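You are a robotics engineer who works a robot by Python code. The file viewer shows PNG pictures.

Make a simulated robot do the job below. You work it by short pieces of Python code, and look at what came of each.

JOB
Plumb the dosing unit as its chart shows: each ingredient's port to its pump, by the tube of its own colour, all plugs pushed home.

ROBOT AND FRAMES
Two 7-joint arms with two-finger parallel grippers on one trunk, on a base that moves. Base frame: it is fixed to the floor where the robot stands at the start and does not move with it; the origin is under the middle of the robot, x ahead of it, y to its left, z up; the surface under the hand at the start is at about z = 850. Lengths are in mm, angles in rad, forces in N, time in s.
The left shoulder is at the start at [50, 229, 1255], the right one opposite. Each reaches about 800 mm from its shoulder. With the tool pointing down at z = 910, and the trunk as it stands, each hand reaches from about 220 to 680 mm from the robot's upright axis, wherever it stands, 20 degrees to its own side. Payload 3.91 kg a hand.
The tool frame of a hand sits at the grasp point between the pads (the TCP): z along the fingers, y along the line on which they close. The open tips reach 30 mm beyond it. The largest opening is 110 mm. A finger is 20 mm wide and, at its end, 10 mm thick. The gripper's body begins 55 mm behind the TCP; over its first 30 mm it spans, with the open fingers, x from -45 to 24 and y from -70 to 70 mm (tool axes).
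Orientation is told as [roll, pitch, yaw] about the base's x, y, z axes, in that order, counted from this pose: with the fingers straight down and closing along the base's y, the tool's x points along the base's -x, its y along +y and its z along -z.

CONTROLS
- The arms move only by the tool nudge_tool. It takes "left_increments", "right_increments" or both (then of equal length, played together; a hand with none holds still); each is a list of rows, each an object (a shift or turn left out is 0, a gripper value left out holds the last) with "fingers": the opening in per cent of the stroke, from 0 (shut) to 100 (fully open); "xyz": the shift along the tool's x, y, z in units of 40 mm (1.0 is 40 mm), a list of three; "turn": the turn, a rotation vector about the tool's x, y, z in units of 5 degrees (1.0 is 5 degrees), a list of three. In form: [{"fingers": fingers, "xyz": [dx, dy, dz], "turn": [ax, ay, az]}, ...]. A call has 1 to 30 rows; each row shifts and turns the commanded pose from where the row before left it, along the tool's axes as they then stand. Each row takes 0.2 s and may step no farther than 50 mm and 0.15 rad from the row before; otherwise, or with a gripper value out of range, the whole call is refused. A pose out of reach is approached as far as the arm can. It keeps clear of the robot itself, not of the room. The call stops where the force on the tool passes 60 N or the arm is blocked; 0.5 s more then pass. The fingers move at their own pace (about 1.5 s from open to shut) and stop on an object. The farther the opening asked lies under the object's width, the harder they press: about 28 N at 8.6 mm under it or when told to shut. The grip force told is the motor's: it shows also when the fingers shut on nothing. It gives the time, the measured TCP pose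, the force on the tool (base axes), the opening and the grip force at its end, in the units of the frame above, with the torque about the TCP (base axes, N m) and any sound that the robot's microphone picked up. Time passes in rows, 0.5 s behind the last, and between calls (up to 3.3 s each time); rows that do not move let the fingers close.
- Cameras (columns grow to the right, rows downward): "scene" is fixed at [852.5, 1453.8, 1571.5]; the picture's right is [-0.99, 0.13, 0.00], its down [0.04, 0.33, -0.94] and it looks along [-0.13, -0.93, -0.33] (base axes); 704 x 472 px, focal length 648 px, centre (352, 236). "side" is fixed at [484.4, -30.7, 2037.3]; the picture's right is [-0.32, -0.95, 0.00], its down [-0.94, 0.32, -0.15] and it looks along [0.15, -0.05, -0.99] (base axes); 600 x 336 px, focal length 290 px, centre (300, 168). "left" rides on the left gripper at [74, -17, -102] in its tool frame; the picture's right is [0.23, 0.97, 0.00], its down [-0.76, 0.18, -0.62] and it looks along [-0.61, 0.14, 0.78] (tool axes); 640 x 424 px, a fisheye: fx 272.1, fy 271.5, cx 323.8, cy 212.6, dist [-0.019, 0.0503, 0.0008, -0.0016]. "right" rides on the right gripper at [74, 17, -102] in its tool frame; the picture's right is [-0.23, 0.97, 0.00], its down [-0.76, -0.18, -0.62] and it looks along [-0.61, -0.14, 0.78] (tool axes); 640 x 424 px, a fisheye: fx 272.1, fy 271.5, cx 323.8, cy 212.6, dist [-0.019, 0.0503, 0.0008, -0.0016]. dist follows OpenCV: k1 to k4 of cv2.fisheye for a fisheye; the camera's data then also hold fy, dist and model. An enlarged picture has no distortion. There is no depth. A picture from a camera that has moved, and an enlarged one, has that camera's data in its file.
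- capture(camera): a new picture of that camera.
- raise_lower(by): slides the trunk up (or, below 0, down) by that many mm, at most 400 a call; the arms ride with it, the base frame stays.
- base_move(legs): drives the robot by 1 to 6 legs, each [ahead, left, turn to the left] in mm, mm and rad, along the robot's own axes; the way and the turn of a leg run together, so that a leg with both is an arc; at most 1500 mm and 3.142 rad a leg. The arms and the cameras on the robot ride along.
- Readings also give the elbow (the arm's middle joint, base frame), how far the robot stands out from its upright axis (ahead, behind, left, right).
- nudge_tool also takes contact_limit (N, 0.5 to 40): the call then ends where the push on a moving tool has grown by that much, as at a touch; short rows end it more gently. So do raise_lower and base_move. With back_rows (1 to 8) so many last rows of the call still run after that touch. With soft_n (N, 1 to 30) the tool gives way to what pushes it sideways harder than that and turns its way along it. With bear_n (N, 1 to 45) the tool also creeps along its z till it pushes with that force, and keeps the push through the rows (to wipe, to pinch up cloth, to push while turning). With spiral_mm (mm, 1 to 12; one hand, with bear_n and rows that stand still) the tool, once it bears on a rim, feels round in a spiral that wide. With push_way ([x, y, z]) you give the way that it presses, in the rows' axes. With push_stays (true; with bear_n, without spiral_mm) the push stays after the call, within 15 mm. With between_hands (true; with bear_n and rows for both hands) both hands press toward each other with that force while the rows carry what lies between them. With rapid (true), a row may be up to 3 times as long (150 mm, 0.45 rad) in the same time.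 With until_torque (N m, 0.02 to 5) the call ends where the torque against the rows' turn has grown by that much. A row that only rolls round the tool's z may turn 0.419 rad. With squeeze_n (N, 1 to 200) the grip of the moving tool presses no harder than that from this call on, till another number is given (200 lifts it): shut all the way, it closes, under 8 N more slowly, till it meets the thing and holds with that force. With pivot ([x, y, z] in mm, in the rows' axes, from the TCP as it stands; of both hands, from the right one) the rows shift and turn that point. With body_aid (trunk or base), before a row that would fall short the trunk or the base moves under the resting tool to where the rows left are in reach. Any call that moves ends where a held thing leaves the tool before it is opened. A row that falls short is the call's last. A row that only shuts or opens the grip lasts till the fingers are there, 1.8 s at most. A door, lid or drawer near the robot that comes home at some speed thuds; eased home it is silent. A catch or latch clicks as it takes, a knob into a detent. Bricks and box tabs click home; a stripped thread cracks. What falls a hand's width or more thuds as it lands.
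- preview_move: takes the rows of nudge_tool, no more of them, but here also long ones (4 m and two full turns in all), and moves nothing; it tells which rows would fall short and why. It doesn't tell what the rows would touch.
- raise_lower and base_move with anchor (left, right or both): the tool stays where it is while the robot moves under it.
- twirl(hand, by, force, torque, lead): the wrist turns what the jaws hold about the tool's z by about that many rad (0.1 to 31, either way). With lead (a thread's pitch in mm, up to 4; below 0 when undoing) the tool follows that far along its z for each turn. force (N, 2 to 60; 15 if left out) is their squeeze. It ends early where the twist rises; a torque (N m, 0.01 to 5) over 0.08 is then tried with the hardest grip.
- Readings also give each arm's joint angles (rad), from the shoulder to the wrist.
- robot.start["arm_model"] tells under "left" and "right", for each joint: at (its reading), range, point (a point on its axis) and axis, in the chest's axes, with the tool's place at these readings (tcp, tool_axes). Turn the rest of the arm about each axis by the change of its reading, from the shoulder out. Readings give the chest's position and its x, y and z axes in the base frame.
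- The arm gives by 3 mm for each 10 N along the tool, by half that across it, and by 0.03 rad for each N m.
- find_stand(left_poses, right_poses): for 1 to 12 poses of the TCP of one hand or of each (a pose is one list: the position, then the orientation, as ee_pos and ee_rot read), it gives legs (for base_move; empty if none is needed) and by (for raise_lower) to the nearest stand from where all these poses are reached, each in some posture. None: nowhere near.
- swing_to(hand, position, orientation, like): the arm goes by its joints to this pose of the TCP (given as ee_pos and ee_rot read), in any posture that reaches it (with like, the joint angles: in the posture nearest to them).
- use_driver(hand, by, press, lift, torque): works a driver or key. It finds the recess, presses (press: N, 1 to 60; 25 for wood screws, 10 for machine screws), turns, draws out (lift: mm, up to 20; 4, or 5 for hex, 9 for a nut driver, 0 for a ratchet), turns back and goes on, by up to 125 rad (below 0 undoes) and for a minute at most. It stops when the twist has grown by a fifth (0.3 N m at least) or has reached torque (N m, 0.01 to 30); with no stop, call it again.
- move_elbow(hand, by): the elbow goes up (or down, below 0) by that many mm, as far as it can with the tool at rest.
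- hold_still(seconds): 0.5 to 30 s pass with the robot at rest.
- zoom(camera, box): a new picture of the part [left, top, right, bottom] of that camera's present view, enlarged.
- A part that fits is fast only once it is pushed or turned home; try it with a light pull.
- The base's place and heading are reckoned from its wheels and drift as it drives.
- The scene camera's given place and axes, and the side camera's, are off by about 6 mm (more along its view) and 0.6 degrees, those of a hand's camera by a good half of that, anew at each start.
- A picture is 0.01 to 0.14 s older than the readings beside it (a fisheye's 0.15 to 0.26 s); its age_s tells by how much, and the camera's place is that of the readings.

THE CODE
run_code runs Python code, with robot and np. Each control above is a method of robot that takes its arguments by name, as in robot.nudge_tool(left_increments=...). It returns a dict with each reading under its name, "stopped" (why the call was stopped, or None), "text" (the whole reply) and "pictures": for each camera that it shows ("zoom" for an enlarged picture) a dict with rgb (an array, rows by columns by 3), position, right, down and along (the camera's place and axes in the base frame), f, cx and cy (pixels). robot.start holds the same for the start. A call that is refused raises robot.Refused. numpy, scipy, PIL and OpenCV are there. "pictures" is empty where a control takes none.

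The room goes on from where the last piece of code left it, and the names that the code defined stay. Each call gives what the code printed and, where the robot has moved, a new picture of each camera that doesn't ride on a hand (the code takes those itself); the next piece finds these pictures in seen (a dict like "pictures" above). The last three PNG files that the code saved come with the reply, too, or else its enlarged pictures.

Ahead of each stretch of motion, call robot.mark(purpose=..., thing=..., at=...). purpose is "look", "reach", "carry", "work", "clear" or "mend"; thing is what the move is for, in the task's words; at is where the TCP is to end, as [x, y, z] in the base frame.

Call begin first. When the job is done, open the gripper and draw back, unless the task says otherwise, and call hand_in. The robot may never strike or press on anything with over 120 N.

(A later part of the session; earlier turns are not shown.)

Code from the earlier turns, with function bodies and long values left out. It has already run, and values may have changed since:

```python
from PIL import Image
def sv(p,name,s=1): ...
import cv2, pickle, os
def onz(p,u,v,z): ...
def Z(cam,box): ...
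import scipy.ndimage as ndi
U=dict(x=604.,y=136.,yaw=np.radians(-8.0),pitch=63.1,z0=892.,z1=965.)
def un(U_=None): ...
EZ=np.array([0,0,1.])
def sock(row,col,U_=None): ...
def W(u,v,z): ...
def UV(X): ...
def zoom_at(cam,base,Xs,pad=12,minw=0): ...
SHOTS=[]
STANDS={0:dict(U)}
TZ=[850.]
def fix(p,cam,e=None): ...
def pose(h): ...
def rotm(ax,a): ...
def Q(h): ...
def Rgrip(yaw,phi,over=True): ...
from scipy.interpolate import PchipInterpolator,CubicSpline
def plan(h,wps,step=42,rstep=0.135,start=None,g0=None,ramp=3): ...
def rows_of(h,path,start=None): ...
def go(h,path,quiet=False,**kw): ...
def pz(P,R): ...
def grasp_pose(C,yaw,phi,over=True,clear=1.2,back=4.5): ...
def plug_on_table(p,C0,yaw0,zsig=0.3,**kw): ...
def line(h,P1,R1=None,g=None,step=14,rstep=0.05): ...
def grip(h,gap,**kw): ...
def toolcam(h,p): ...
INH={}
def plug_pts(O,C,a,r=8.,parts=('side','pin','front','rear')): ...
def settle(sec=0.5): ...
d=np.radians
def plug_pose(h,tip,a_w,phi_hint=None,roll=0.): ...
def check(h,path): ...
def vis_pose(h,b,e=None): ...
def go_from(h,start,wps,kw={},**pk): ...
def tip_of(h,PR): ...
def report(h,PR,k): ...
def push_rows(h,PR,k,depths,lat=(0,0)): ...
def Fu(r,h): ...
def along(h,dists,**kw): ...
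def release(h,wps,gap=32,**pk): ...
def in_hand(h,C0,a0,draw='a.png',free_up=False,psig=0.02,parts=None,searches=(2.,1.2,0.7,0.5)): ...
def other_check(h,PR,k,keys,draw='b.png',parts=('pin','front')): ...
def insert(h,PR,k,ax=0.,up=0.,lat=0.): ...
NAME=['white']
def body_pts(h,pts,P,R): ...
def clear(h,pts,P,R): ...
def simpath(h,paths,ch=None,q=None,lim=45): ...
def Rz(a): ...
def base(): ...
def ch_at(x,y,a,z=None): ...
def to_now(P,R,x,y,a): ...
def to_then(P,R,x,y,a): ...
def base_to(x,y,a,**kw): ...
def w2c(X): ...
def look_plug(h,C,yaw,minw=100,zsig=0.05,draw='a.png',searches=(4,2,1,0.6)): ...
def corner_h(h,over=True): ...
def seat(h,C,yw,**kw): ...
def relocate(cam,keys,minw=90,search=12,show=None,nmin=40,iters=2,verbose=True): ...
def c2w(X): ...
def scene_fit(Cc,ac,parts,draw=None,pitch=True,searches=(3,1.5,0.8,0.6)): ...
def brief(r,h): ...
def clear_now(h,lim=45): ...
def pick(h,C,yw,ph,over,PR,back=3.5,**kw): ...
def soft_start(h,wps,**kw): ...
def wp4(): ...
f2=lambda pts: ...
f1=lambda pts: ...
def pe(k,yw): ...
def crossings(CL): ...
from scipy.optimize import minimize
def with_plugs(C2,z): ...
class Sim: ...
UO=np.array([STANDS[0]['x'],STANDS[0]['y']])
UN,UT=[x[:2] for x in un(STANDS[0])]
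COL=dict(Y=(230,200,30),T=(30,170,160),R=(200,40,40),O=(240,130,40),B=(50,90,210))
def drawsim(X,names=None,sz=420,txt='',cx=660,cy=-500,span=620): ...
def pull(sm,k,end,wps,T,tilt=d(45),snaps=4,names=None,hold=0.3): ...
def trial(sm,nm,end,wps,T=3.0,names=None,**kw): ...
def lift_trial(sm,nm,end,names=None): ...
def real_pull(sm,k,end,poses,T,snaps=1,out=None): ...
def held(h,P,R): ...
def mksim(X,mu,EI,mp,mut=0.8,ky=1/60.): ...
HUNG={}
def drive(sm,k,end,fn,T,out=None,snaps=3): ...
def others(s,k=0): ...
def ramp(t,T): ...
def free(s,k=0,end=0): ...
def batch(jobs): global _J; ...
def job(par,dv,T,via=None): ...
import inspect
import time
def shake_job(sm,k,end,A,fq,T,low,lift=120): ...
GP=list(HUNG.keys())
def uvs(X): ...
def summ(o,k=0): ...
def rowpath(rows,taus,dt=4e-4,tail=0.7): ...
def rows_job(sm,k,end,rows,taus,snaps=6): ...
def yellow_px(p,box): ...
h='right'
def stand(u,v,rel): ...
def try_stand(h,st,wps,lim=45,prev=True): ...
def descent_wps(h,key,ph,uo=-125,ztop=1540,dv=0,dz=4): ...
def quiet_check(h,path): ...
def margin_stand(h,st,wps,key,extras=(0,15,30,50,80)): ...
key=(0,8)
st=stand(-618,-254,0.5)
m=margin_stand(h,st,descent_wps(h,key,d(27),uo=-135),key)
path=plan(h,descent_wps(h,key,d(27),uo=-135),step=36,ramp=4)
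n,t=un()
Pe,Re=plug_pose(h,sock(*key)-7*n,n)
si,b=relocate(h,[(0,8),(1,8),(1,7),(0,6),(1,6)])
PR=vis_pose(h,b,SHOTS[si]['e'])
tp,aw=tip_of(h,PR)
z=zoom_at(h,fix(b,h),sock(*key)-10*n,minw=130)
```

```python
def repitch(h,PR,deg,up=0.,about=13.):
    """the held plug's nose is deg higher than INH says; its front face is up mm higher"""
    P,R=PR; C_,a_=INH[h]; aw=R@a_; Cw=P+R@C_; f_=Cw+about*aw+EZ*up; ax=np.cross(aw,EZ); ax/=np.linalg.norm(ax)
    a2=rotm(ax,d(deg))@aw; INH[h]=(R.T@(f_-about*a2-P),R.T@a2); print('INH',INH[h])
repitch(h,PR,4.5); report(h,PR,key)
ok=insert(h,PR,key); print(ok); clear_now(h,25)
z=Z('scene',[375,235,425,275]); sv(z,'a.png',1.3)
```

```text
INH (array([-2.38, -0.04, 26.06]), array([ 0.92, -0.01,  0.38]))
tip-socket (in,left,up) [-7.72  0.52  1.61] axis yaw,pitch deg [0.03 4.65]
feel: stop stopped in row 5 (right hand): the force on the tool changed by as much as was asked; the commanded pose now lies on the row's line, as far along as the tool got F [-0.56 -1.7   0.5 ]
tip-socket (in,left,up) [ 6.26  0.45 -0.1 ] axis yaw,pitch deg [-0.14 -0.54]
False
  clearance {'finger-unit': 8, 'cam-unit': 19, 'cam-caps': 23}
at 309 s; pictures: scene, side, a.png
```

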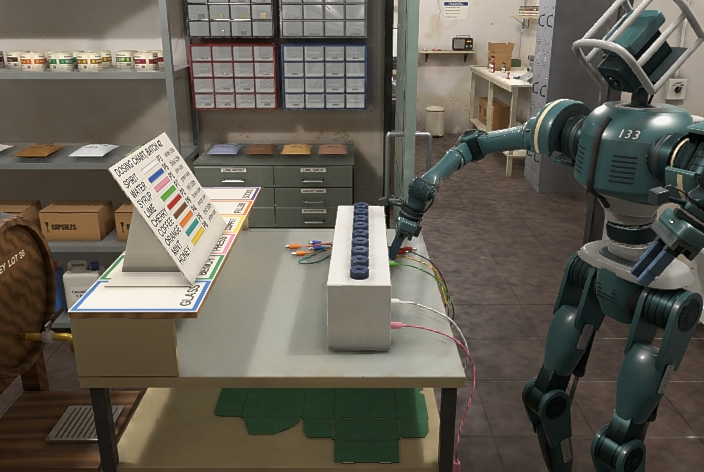

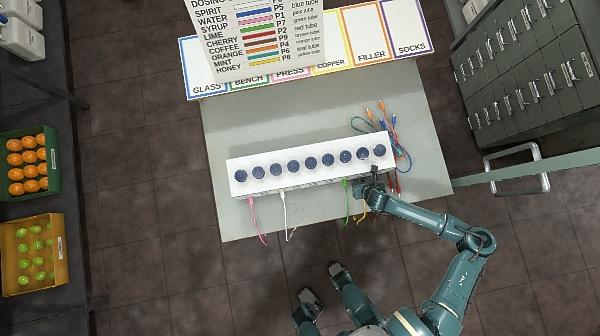

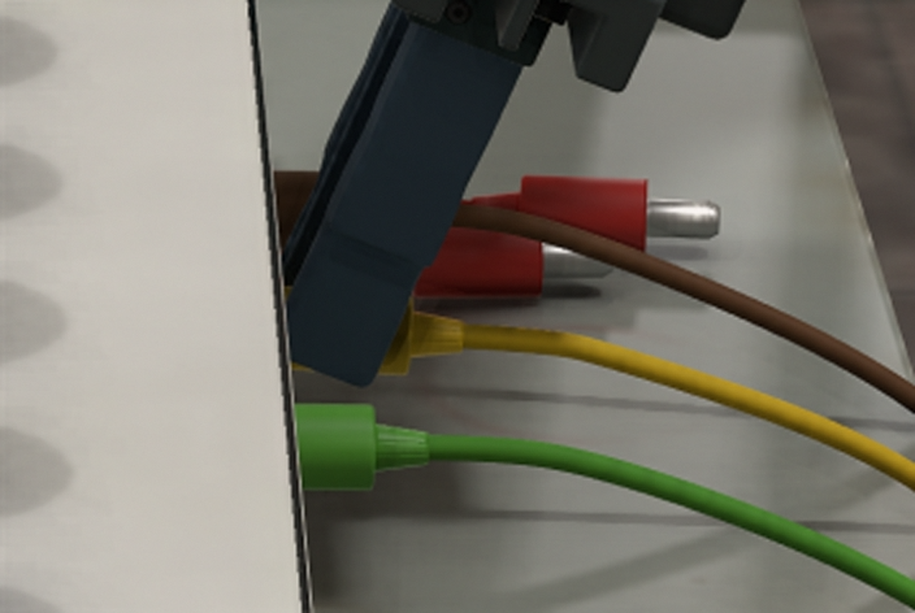

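```python
def push_home(h,k,ds=(3,3,2.5,2.5,2,2,1.5),lim=24):
    r=along(h,list(ds),contact_limit=lim); report(h,pose(h),k); snap='snap' in r['text']
    if not snap: print('NO SNAP'); return False
    f=-Fu(r,h)[0]; back=0.5*f+3
    r=along(h,[-back/3]*3+[0]); report(h,pose(h),k); return True
print(push_home(h,key))
z=Z('scene',[375,235,425,275]); sv(z,'a.png',1.3)
```

```text
t 310.6 stop None pos [519.6, -295.4, 917.0] rot [0.008, 0.363, 2.993] F [-18.1, -1.8, 3.5] gap 14.7 
  q [0.443, 1.265, -0.768, 1.791, -2.238, 1.154, 1.044] elbow [238.4, -475.3, 1166.8] chest z 1256.1
  > heard: snap
  F(in,left,up) [-17.65  -4.4    3.5 ] T [-0.04, 0.35, 0.02]
tip-socket (in,left,up) [14.46  0.6  -0.84] axis yaw,pitch deg [ 0.   -1.58]
 t 311.5 stop None pos [517.9, -294.3, 915.8] rot [0.001, 0.391, 2.992] F [5.8, -1.6, -0.7] gap 14.7 
  q [0.417, 1.288, -0.766, 1.824, -2.271, 1.121, 1.086] elbow [232.9, -478.0, 1170.4] chest z 1256.7
  F(in,left,up) [ 5.97 -0.74 -0.7 ] T [-0.05, 0.01, 0.01]
tip-socket (in,left,up) [13.34  1.67 -1.05] axis yaw,pitch deg [0.1  0.03]
True
at 312 s; pictures: scene, side, a.png
```

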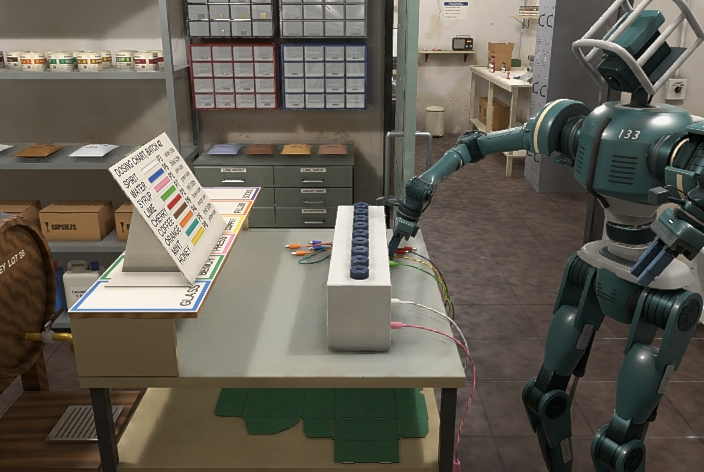

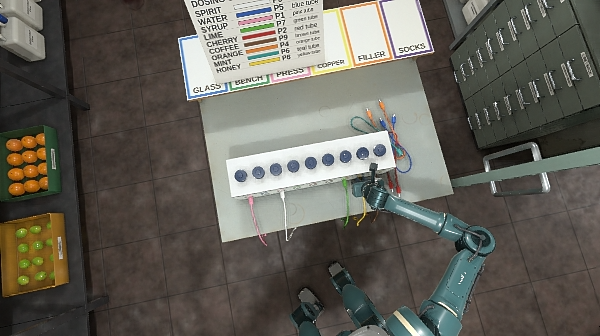

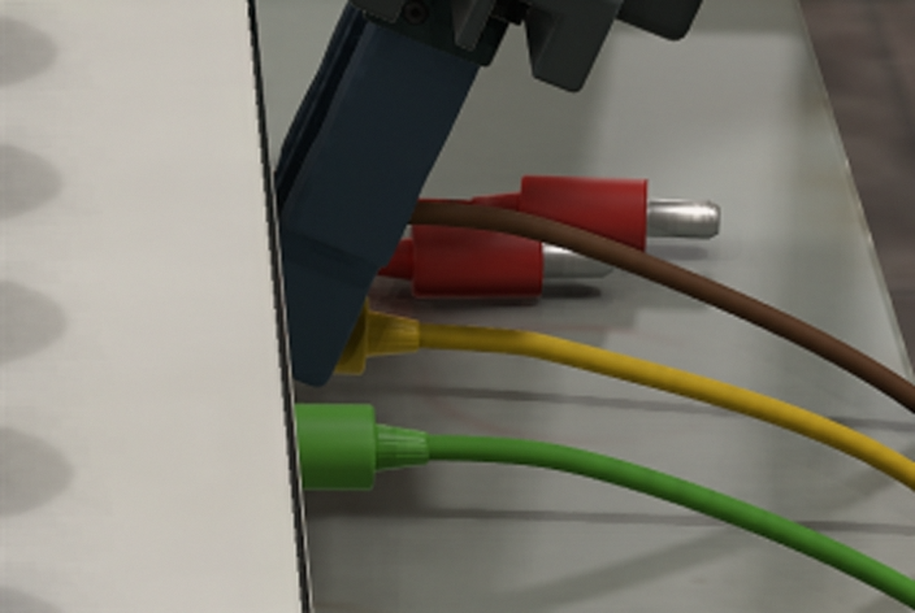

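```python
z2=Z('side',[345,95,420,205]); sv(z2,'z2.png',2.2)
z3=Z('scene',[280,230,340,275]); sv(z3,'z3.png',1.4)
zf=fix(z2,'side')
print(z2['rgb'].shape)
```

```text
(336, 600, 3)
at 312 s; pictures: z2.png, z3.png
```

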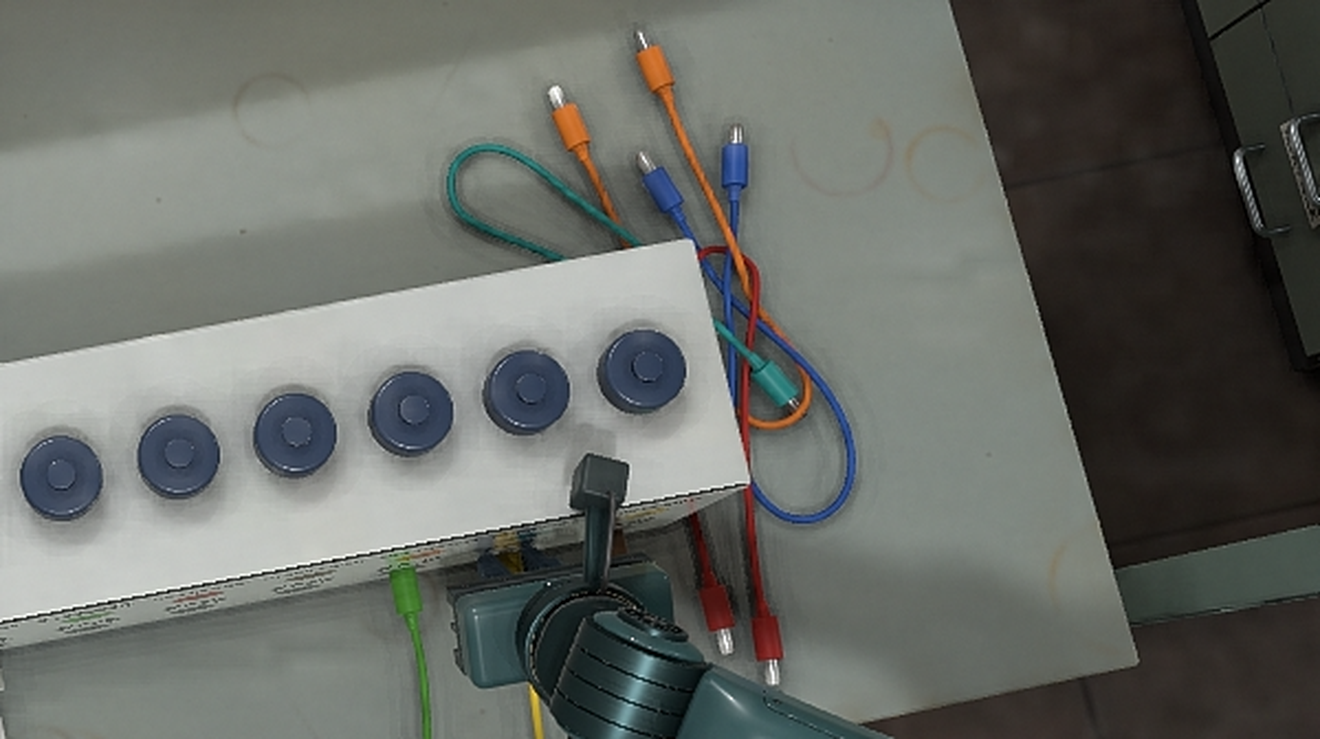

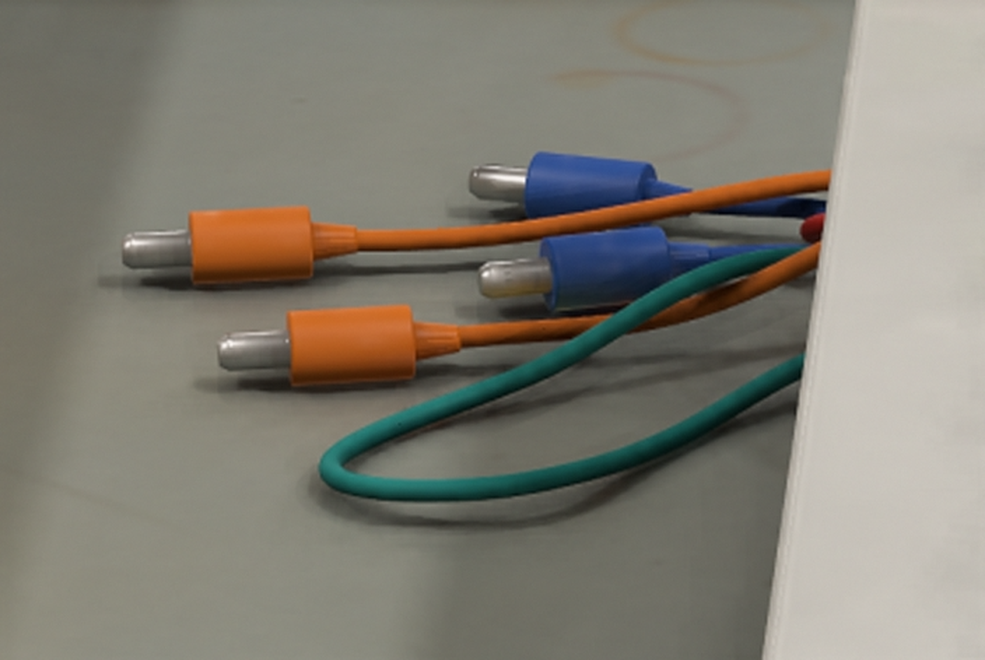

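```python
zt=TZ[0]+8
G={'Oa':((655,70),(641,32)),'Ob':((571,128),(554,88)),'Ba':((735,165),(738,126)),'Bb':((661,190),(643,152)),'Ta':((775,385),(797,407)),'Ra':((716,606),(726,652)),'Rb':((766,637),(773,684))}
PL={}
for k,(c0,c1) in G.items():
    A_=onz(zf,c0[0]/2.2,c0[1]/2.2,zt); B_=onz(zf,c1[0]/2.2,c1[1]/2.2,zt); yw=np.arctan2(*(B_-A_)[1::-1])
    try: C_,yw=plug_on_table(zf,A_,yw,zsig=0.3,draw=None)
    except Exception as e: C_=A_; print(e)
    PL[k]=(C_,yw); print(k,UV(w2c(C_)).round(),round(np.degrees(yw-STANDS[0]['yaw'])))
st2=stand(-438,-270,0.4)
P,R=pose(h); yw=U['yaw']
# hand pose wanted once the base has stepped up
Pv,Rv=W(90,-650,1130),Rgrip(yw+d(5),d(22))
Pn,Rn=to_now(Pv,Rv,*st2); print(UV(Pn))
path=release(h,[(W(-55,-450,1010),R,32),(Pn,Rn,32)]); check(h,path); simpath(h,[('rel',path)])
```

```text
plug [ 796.93 -505.28  857.76] yaw 2.7 inl 50 / 56
Oa [ 285. -610.  858.] 11
plug [ 778.38 -440.98  857.77] yaw 3.5 inl 49 / 56
Ob [ 257. -549.  858.] 12
plug [ 720.59 -529.35  857.77] yaw -22.7 inl 50 / 56
Ba [ 213. -645.  858.] -14
plug [ 721.08 -480.81  857.77] yaw 9.4 inl 42 / 56
Bb [ 206. -597.  858.] 18
plug [ 583.14 -501.28  857.78] yaw -155.4 inl 31 / 56
Ta [  72. -637.  858.] -147
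plug [ 464.67 -415.87  857.78] yaw 173.3 inl 31 / 56
Ra [ -57. -569.  858.] 182
plug [ 437.52 -437.7   857.78] yaw 166.9 inl 31 / 56
Rb [ -81. -595.  858.] 175
[ -58.82 -582.   1130.  ]
preview 11 rows: every row is in reach
rel 11 maxerr 0.0 end q [ 0.75  2.05 -0.89  1.95 -1.41  1.01  0.37] margin [1.61 0.52 1.67 0.4  0.6  0.81 1.84] end elbow [ 107. -516. 1360.] 
    near: {'finger-unit': 0, 'cam-caps': 17, 'cam-unit': 18, 'body-unit': 21, 'wrist-unit': 23, 'finger-table': 34}
at 312 s; pictures: scene, side
```

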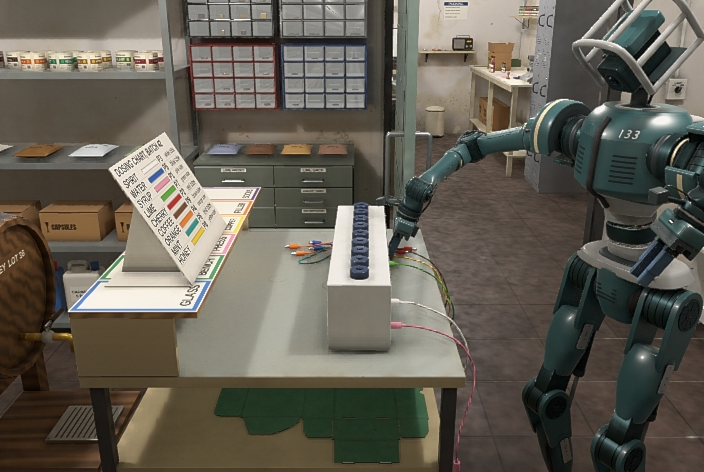

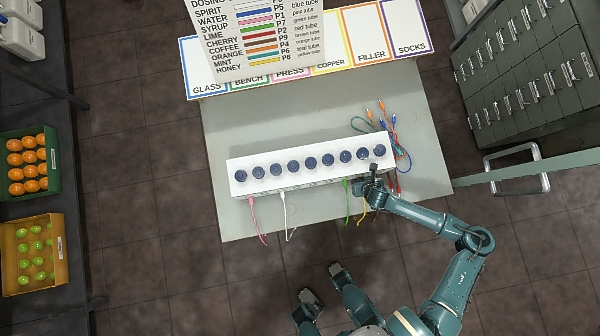

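```python
robot.mark(purpose='clear',thing='yellow plug in pump P8',at=[float(v) for v in Pn])
go(h,path); settle()
bH=robot.capture(camera=h)['pictures'][h]; sv(bH,'a.png',1.5)
zH=zoom_at(h,fix(bH,h),np.array([W(u,v,865) for u in(0,300) for v in(-520,-690)]),pad=2); sv(zH,'b.png',1.5)
z=Z('scene',[370,230,480,400]); sv(z,'c.png',1.5)
```

```text
t 315.2 stop None pos [457.8, -430.5, 1131.9] rot [0.001, 0.376, -3.109] F [-0.3, -0.3, -0.4] gap 31.6 
  q [0.684, 2.079, -0.86, 1.953, -1.379, 0.976, 0.361] elbow [103.5, -510.2, 1371.8] chest z 1257.3
  err [-3.55 -1.39  1.9 ] [-1.2  7.9 -6. ]
at 316 s; pictures: scene, side, a.png, b.png, c.png
```

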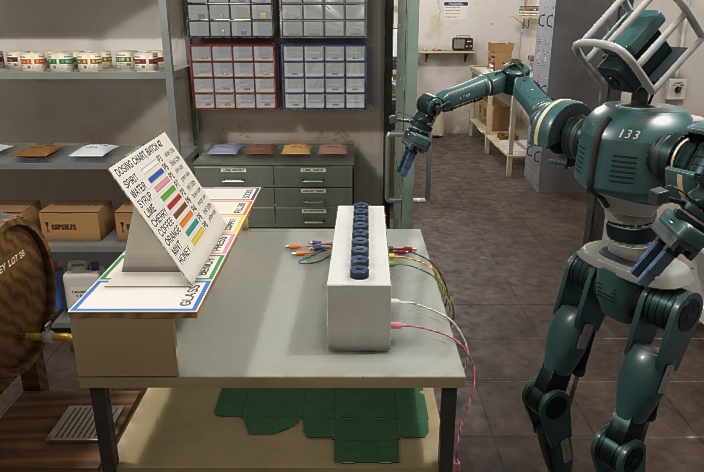

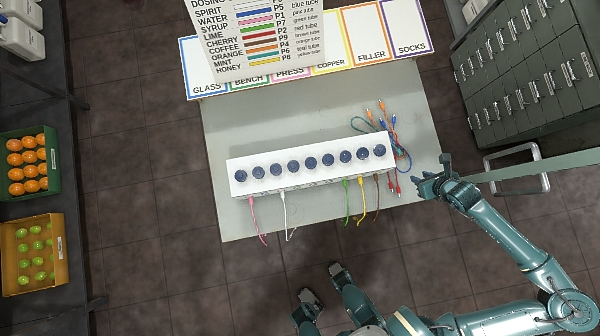

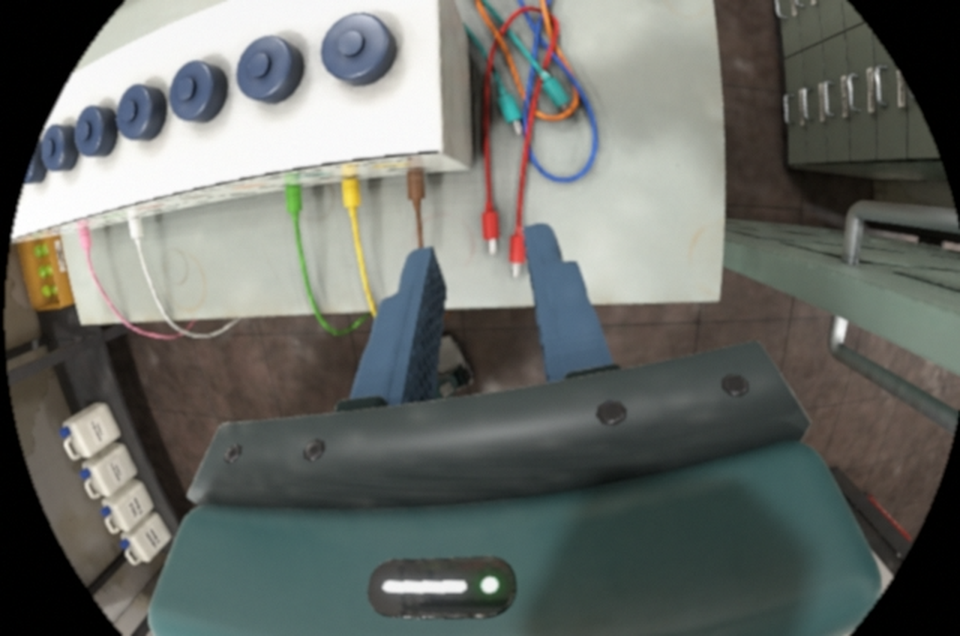

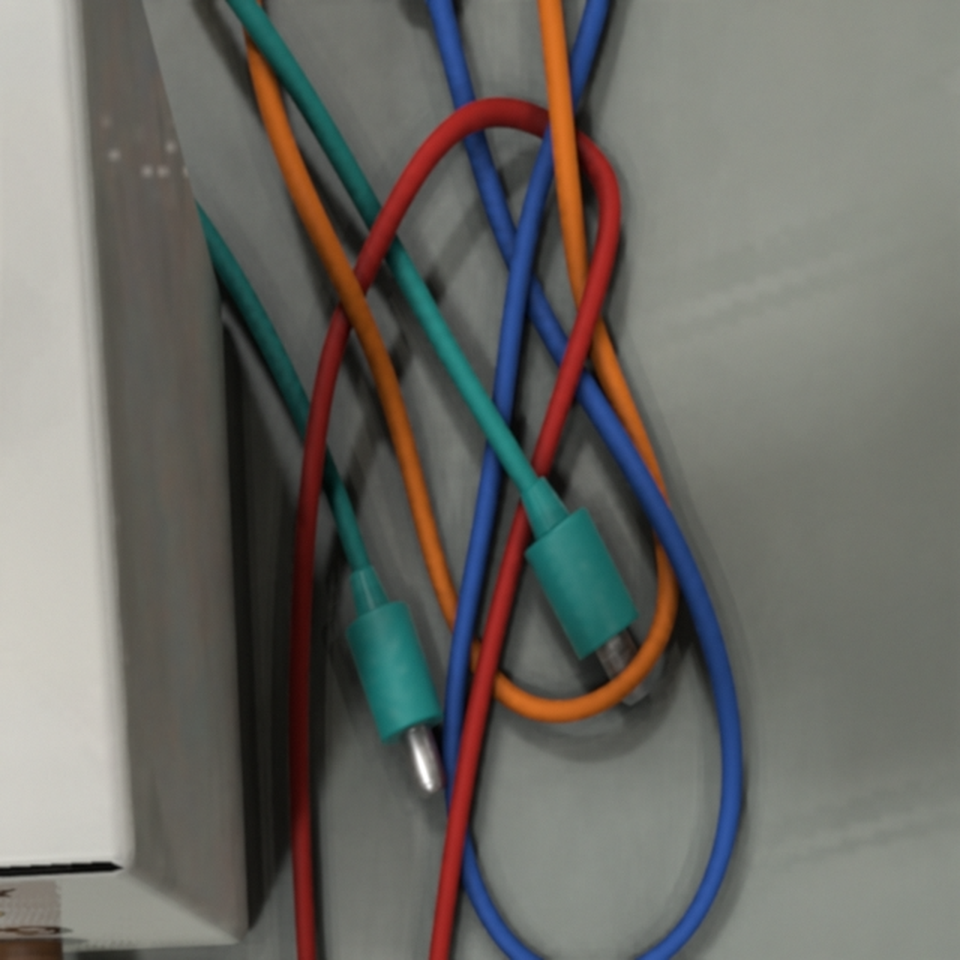

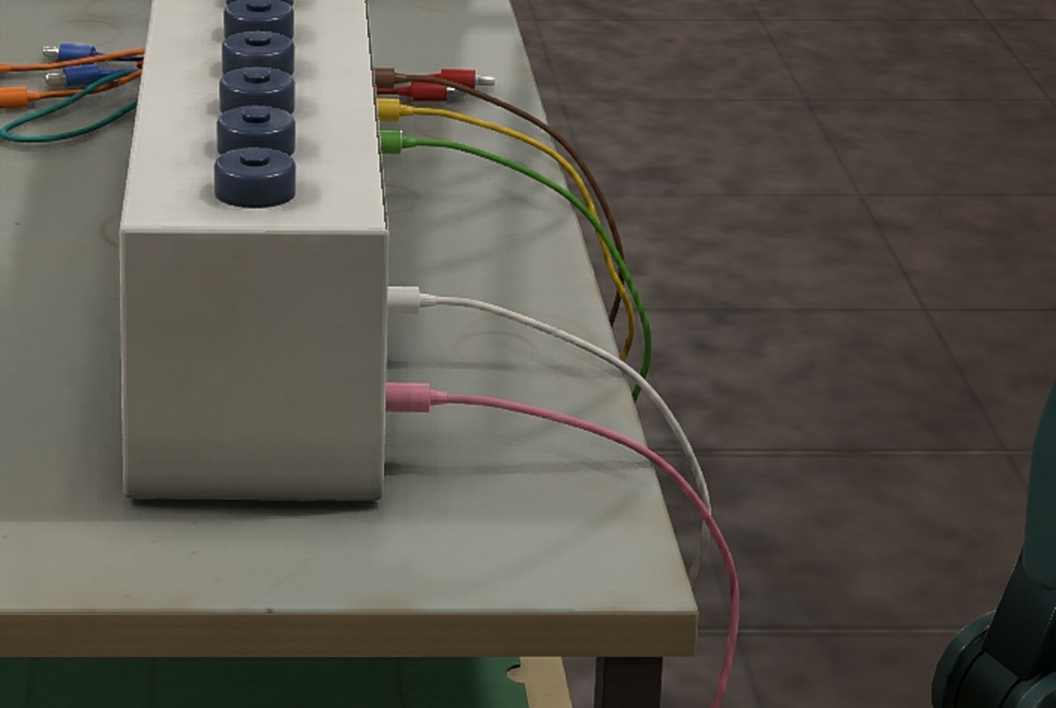

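```python
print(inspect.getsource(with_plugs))
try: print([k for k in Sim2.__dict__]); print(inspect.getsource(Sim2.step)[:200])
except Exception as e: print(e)
si,b=relocate(h,[(1,9),(1,8),(1,7)],verbose=True) if False else (None,None)
zHf=fix(zH,h); print(zH['rgb'].shape)
def hp(x,y,z=857): return c2w(onz(zHf,x/1.5,y/1.5,z))
def sp(x,y,z=856): return onz(zf,x/2.2,y/2.2,z)
print(hp(582,580,862),PL['Ta'][0])
zH2=zoom_at(h,fix(bH,h),np.array([W(u,v,865) for u in(-115,60) for v in(-550,-690)]),pad=2); sv(zH2,'b.png',1.5); zH2f=fix(zH2,h)
```

```text
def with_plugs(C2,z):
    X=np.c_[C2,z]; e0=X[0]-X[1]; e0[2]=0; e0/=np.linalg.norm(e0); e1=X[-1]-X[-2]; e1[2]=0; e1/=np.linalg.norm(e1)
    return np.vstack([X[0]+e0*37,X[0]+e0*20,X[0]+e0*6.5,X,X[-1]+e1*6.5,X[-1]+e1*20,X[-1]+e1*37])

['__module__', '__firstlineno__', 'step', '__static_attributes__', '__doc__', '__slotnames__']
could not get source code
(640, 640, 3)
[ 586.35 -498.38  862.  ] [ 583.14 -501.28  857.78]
at 316 s; pictures: b.png
```

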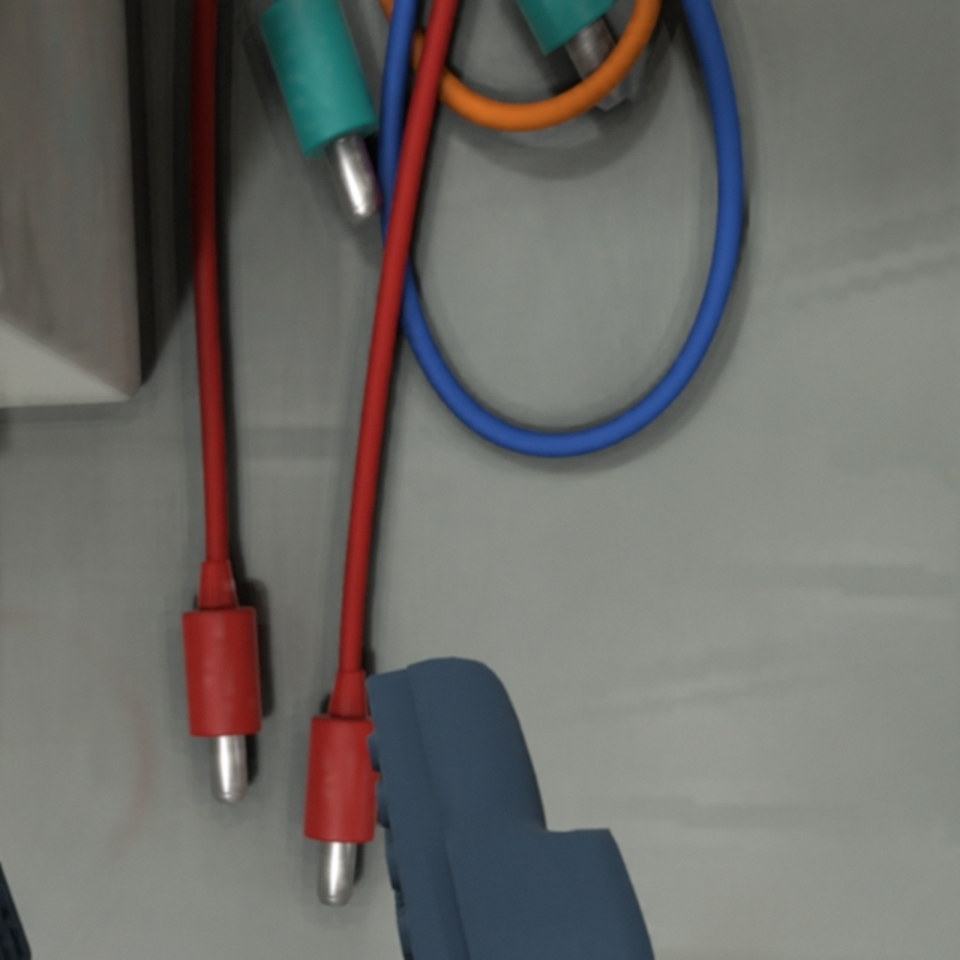

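```python
print('sim tube len',HUNG[GP[0]].L[:,2:-2].sum(1))
off=np.r_[(PL['Ta'][0]-hp(582,580,862))[:2]*0.5,0]
def H1(*pts): return [hp(x,y,860)+off for x,y in pts]
def H2(*pts): return [c2w(onz(zH2f,x/1.5,y/1.5,856))+off for x,y in pts]
def S1(*pts): return [sp(x,y) for x,y in pts]
def rear(k): C_,y_=PL[k]; return [C_-13*np.array([np.cos(y_),np.sin(y_),0]),C_-24*np.array([np.cos(y_),np.sin(y_),0])]
RAW={'T':H1((553,527),(530,485),(500,425),(440,330),(385,230),(320,120),(262,35))+S1((590,208),(540,171),(505,151),(475,150),(455,170),(453,200),(475,226),(520,245),(560,260))+H1((205,230),(260,325),(315,445),(345,520),(362,570),(375,612)),
 'R':H2((218,610),(215,560),(208,380))+H1((300,800),(302,600),(315,445),(335,340),(372,255),(410,180),(455,125),(505,110),(560,130),(600,170),(607,230),(590,315),(570,385),(535,480),(510,570),(487,675),(462,820))+H2((378,380),(358,560),(350,670),(346,715)),
 'O':rear('Oa')+S1((695,165),(715,210))+H1((552,30),(562,135),(578,280),(605,370),(645,455),(667,550),(660,630),(620,690),(560,710),(505,692),(463,640),(435,570),(405,450),(378,360),(345,290),(295,185),(262,90),(252,30))+S1((605,195))+rear('Ob')[::-1],
 'B':rear('Ba')+H1((592,25),(560,125),(535,200),(518,290),(500,425),(480,540),(463,640),(452,740),(458,830))+H2((440,380),(500,432),(560,444),(630,428),(695,360),(727,240),(724,120))+H1((705,600),(665,510),(610,425),(560,350),(520,275),(488,180),(465,100),(443,15))+rear('Bb')[::-1]}
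CL={}
for k,pts in RAW.items():
    A_=np.array(pts)[:,:2]; ss=np.r_[0,np.cumsum(np.linalg.norm(np.diff(A_,axis=0),axis=1))]; f_=CubicSpline(ss,A_); B_=f_(np.linspace(0,ss[-1],600)); B_=ndi.gaussian_filter1d(B_,4,axis=0,mode='nearest')
    s2=np.r_[0,np.cumsum(np.linalg.norm(np.diff(B_,axis=0),axis=1))]; CL[k]=np.stack([np.interp(np.linspace(0,s2[-1],35),s2,B_[:,i]) for i in range(2)],1); print(k,round(s2[-1]))
CR=crossings(CL)
im=np.full((900,700,3),220,np.uint8); fpx=lambda p:(int(350-(p[1]+460)*2.2),int(450-(p[0]-620)*2.2))
for k in CL: cv2.polylines(im,[np.array([fpx(p) for p in CL[k]])],False,COL[k],4)
for i,c_ in enumerate(CR): cv2.putText(im,str(i),fpx(c_[4]),0,0.6,(0,0,0),2); print(i,c_[0],round(c_[1],1),c_[2],round(c_[3],1))
Image.fromarray(im).save('a.png')
```

```text
sim tube len [476.2  501.21 478.73 480.53 489.73]
T 466
R 472
O 462
B 474
0 T 0.6 R 22.4
1 T 5.0 R 13.8
2 T 31.4 R 10.6
3 T 8.5 O 29.6
4 T 1.7 B 6.9
5 R 12.7 O 25.4
6 R 17.2 O 8.4
7 R 20.0 O 10.9
8 R 25.1 O 19.4
9 R 15.7 B 31.7
10 R 17.1 B 3.0
11 R 20.7 B 28.0
12 R 27.7 B 13.0
13 O 8.2 B 2.9
14 O 13.7 B 25.7
15 O 20.0 B 10.0
at 316 s; pictures: a.png
```

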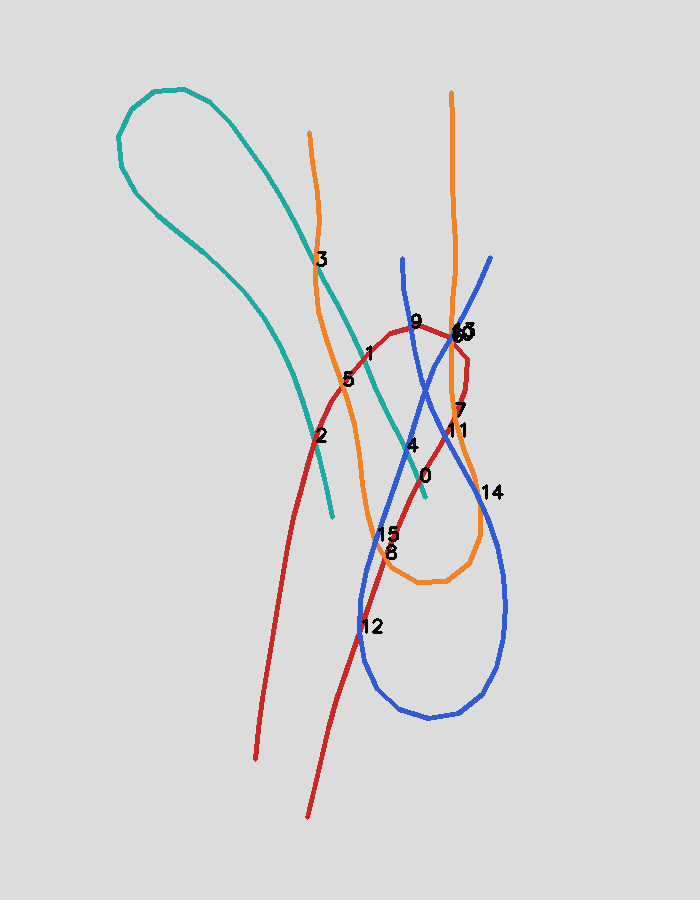

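```python
def build(CL,CR,tops,extra=(),endz={}):
    ks=list(CL); N=35; ix={k:i*N for i,k in enumerate(ks)}; A=[]
    def row(k,s_): r=np.zeros(len(ks)*N); i=int(s_); f_=s_-i; r[ix[k]+i]=1-f_; r[ix[k]+min(i+1,N-1)]+=f_; return r
    for c_,tp in zip(CR,tops):
        r=row(c_[0],c_[1])-row(c_[2],c_[3]); A.append(r if tp==c_[0] else -r)
    for a_,sa,b_,sb in extra: A.append(row(a_,sa)-row(b_,sb))
    A=np.array(A); D2=np.kron(np.eye(len(ks)),np.diff(np.eye(N),2,axis=0)); H=D2.T@D2
    lb=np.full(len(ks)*N,2.6); lb[0::N]=8; lb[N-1::N]=8; lb[1::N]=7; lb[N-2::N]=7
    sol=minimize(lambda z:(z@H@z+0.15*z.sum(),2*H@z+0.15),lb+5,jac=True,method='SLSQP',bounds=[(l_,80) for l_ in lb],constraints=dict(type='ineq',fun=lambda z:A@z-6.2,jac=lambda z:A),options=dict(maxiter=400))
    z=sol.x.reshape(len(ks),N); print(sol.message,z.max(1).round()); return np.array([with_plugs(CL[k],z[i]) for i,k in enumerate(ks)])
X4=build(CL,CR,'TRRTTOORRRBRROBB',extra=[('B',4.6,'B',29.7)])
NAMES=list(CL)
X4[0,0,2]=4.5; X4[0,1,2]=X4[0,3,2]+(4.5-X4[0,3,2])*20/37
def mk4(X,par):
    s_=mksim(X,*par); s_.k0=s_.curv(s_.X)[0]*1.0; s_.k0[...,2]=0; s_.k0[:,[0,-1]]=0; s_.run(0.4); return s_
S4={p:mk4(X4,p) for p in GP}
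Image.fromarray(np.hstack([drawsim(S4[p].X,sz=420,cx=620,cy=-470,span=480) for p in GP])).save('a.png')
```

```text
Optimization terminated successfully [24. 15. 24. 17.]
at 316 s; pictures: a.png
```

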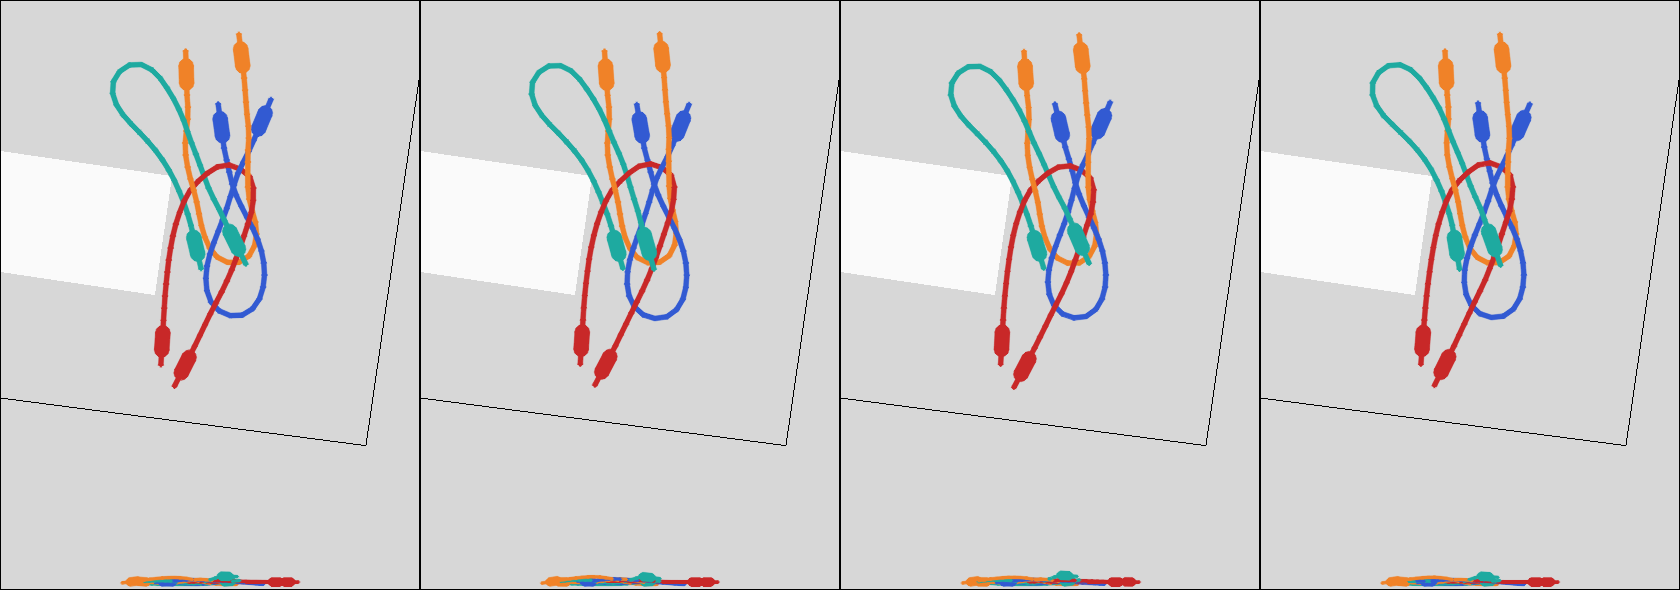

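```python
def uvw(u,v,z): return np.r_[UO+u*UN+v*UT,z]
def is_free(X,k):
    ot=np.delete(X,k,0); return ot[...,2].max()<max(X[k,:,2].min()-10,0) or (ot[...,2].max()<175 and X[k,:,2].min()>150 and np.linalg.norm(ot.reshape(-1,1,3)-X[k][None],axis=2).min()>25)
def lift_job(sm,k,end,top=(140,-615,720),via=(),T=3.0,shake=5,taus=(0.03,0.03),yawtop=None):
    def f():
        ids=[0,1,2] if end==0 else [sm.M-1,sm.M-2,sm.M-3]; a=sm.X[k,ids[0]]-sm.X[k,ids[2]]; a[2]=0; a/=np.linalg.norm(a); p0=sm.X[k,ids[1]]
        a2=a if yawtop is None else np.r_[UN*np.cos(yawtop)+UT*np.sin(yawtop),0]
        poses=[(p0+EZ*40,a)]+[(uvw(*w),a) for w in via]+[(uvw(*top),a2*np.cos(0.85)+EZ*np.sin(0.85))]
        s_=real_pull(sm,k,end,poses,T); s_.run(0.3); out=[s_.X.copy()]
        if not is_free(s_.X,k) and shake:
            out+=rows_job(s_,k,end,np.array([[0,0,-135],[0,0,135]]*shake,float),taus,snaps=1)()
        return out
    return f
def summ2(o,k):
    X=o[-1]; ot=np.delete(X,k,0); u,v=uvs(ot); s_='FREE ' if len(o)==1 and is_free(X,k) else ('shook' if is_free(X,k) else 'STUCK')
    return s_+' u%d..%d v%d..%d'%(u.min(),u.max(),v.min(),v.max())
t0=time.time(); R4={}
for k,end in [(2,0),(2,1),(3,0),(3,1)]:
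    R4[k,end]=batch([lift_job(S4[p],k,end) for p in GP]); print(NAMES[k],end,[summ2(o,k) for o in R4[k,end]],int(time.time()-t0))
```

```text
O 0 ['shook u-14..304 v-733..-507', 'shook u18..281 v-776..-530', 'shook u37..313 v-656..-530', 'shook u-29..292 v-723..-514'] 46
O 1 ['shook u-49..183 v-654..-479', 'FREE  u-4..275 v-713..-451', 'shook u-33..341 v-746..-452', 'shook u-32..304 v-722..-526'] 83
B 0 ['FREE  u-73..277 v-682..-469', 'FREE  u-93..279 v-658..-467', 'FREE  u-44..282 v-659..-469', 'FREE  u-82..277 v-667..-469'] 102
B 1 ['FREE  u-4..273 v-745..-450', 'FREE  u12..325 v-716..-443', 'FREE  u0..287 v-811..-519', 'shook u19..311 v-724..-469'] 129
at 316 s; pictures: none, as the robot has not moved
```

```python
t0=time.time()
for k,end in [(0,0),(0,1),(1,0),(1,1)]:
    R4[k,end]=batch([lift_job(S4[p],k,end) for p in GP]); print(NAMES[k],end,[summ2(o,k) for o in R4[k,end]],int(time.time()-t0))
im=np.vstack([np.hstack([drawsim(R4[ke][j][-1],sz=200) for ke in R4]) for j in range(3)]); Image.fromarray(im).save('a.png')
```

```text
T 0 ['FREE  u-98..267 v-744..-525', 'shook u-53..310 v-752..-514', 'FREE  u-143..265 v-692..-558', 'shook u-39..314 v-720..-525'] 36
T 1 ['shook u-66..220 v-720..-532', 'shook u-57..253 v-726..-562', 'shook u89..322 v-714..-523', 'shook u-13..242 v-761..-529'] 77
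R 0 ['shook u3..278 v-740..-555', 'shook u-13..277 v-743..-512', 'shook u27..283 v-733..-538', 'FREE  u-17..270 v-762..-547'] 118
R 1 ['shook u-31..306 v-683..-526', 'shook u-50..266 v-751..-521', 'FREE  u14..320 v-692..-492', 'FREE  u-37..270 v-675..-529'] 151
at 316 s; pictures: a.png
```

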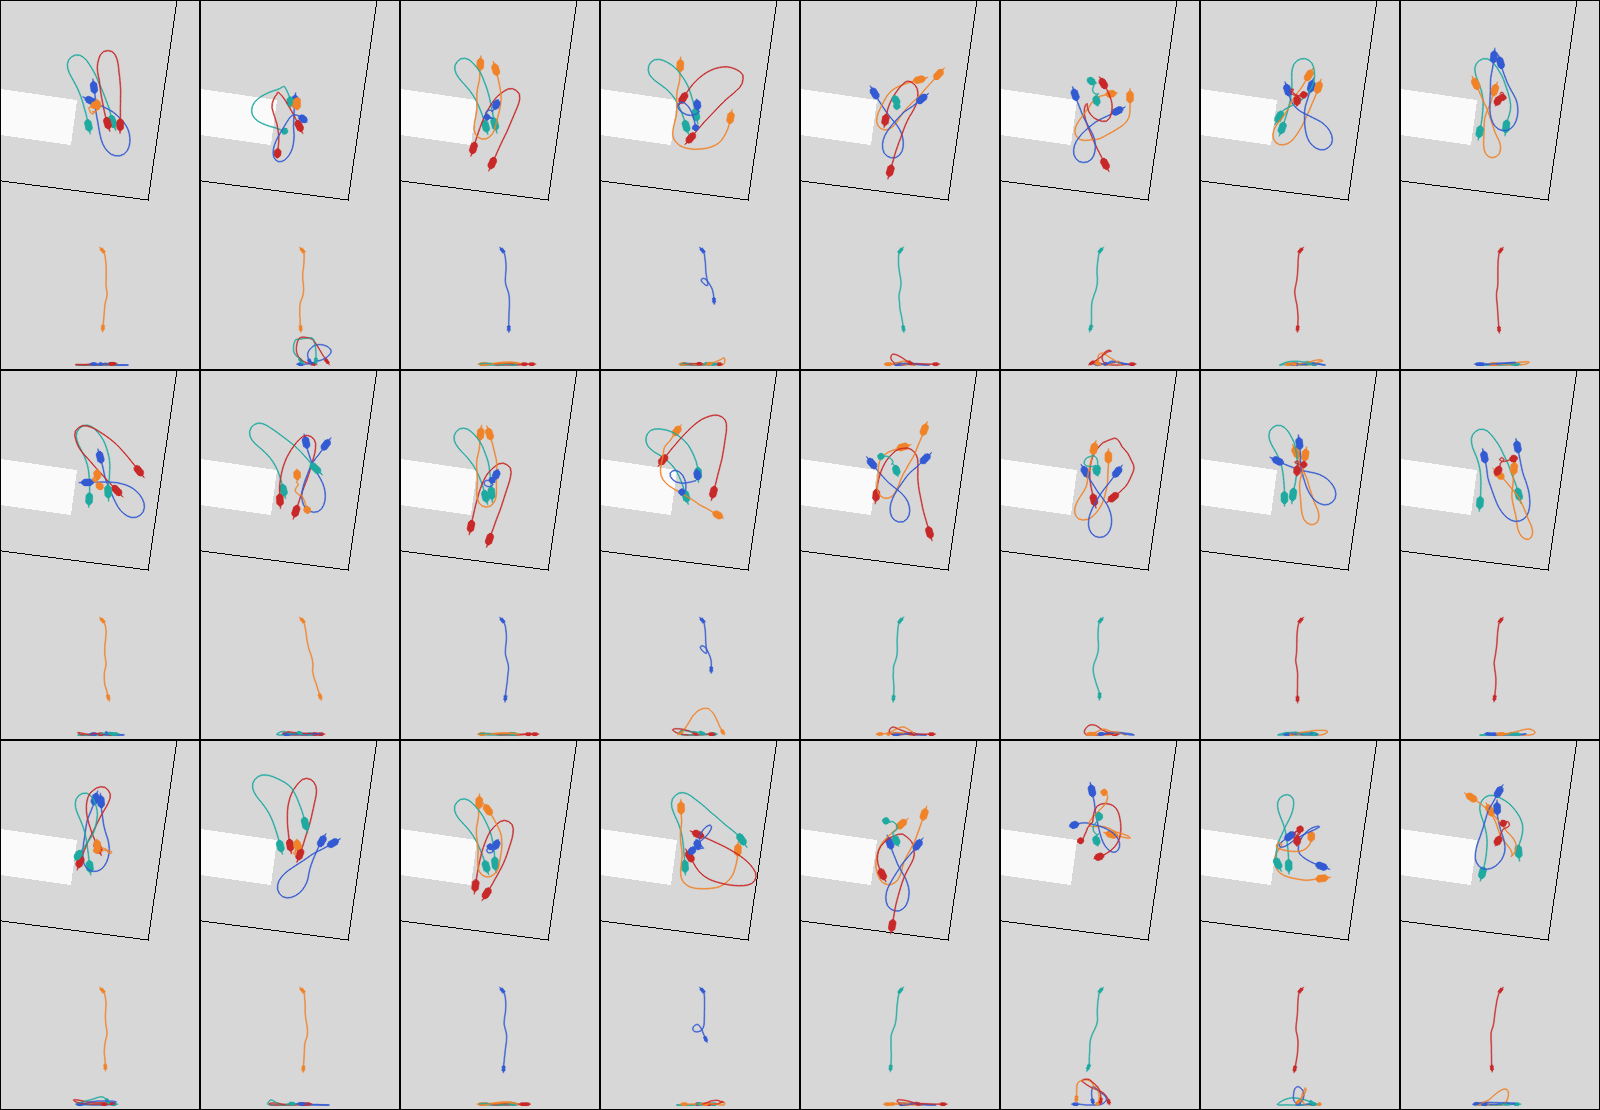

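```python
def seq_test(h,st,C,yw,ph,key,top=(140,-615,1560),uo=-130,view=None,verbose=True,back=4.,ex=25):
    keep=INH[h]; Pg,Rg=grasp_pose(C,yw,ph,True,clear=0,back=back); a=np.array([np.cos(yw),np.sin(yw),0]); INH[h]=(Rg.T@(np.r_[C[:2],TZ[0]+8]-Pg),Rg.T@a)
    s0=to_then(*pose(h),*st); n,t=un()
    p1=plan(h,[(Pg+EZ*130,Rg),(Pg,Rg)],start=s0)
    p2=plan(h,[(Pg+EZ*60,Rg),(W(*top),Rgrip(U['yaw']+0.5*(yw-U['yaw']),d(75)))],start=(Pg,Rg))
    wp=descent_wps(h,key,ph,uo=uo); p3=plan(h,wp,start=p2[-1][:2]); Pi,Ri=plug_pose(h,sock(*key)+n*17,n); p3=p3+[(p3[-1][0]-EZ*ex,p3[-1][1],None),(Pi-EZ*ex,Ri,None)]
    INH[h]=keep
    thin=lambda p,m:p[::-1][::int(np.ceil(len(p)/m))][::-1]
    pp=thin(p1,5)+thin(p2,8)+thin(p3,17)
    ok,tx=quiet_check(h,[to_now(p,r,*st)+(g,) for p,r,g in pp])
    if verbose: simpath(h,[('pick',p1),('lift',p2),('desc',p3[:-2])],ch_at(*st),lim=40)
    return ok,len(thin(p1,5)),len(thin(p2,8)),tx[:170]
Cb_,yb=w2c(PL['Ba'][0]),PL['Ba'][1]+U['yaw']-STANDS[0]['yaw']
for u,v,rel in [(-438,-270,0.4),(-438,-270,0.1),(-438,-330,0.0),(-438,-330,-0.2),(-438,-400,0.0),(-438,-400,0.2),(-438,-270,-0.15)]:
    print(u,v,rel,seq_test(h,stand(u,v,rel),Cb_,yb,d(29),(0,5),verbose=False))
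```

```text
-438 -270 0.4 (False, 5, 7, "right hand would fall short: row 20, 21, 22, 23, 24, 25, 26, 27, 28 (row 20: the arm would meet the robot's body; short by 79.0 mm and 0.192 rad; another posture of the a")
-438 -270 0.1 (False, 5, 7, "right hand would fall short: row 19, 20, 21, 22, 23, 24, 25, 26, 27, 28 (row 19: the arm would meet the robot's body; short by 3.0 mm and 0.017 rad; another posture of th")
-438 -330 0.0 (False, 4, 7, "right hand would fall short: row 18, 19, 20, 21, 22, 23, 24, 25, 26, 27 (row 18: the arm would meet the robot's body; short by 8.0 mm and 0.017 rad; another posture of th")
-438 -330 -0.2 (False, 5, 7, "right hand would fall short: row 19, 20, 21, 22, 23, 24, 25, 26, 27, 28 (row 19: the arm would meet the robot's body; short by 39.0 mm and 0.105 rad; another posture of t")
-438 -400 0.0 (False, 5, 7, "right hand would fall short: row 19, 20, 21, 22, 23, 24, 25, 26, 27, 28 (row 19: the arm would meet the robot's body; short by 17.0 mm and 0.052 rad; another posture of t")
-438 -400 0.2 (False, 5, 7, "right hand would fall short: row 21, 22, 23, 24, 25, 26, 27, 28 (row 21: the arm would meet the robot's body; short by 81.0 mm and 0.14 rad; another posture of the arm re")
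-438 -270 -0.15 (False, 5, 7, "right hand would fall short: row 19, 20, 21, 22, 23, 24, 25, 26, 27, 28 (row 19: the arm would meet the robot's body; short by 21.0 mm and 0.052 rad; another posture of t")
at 316 s; pictures: scene, side
```

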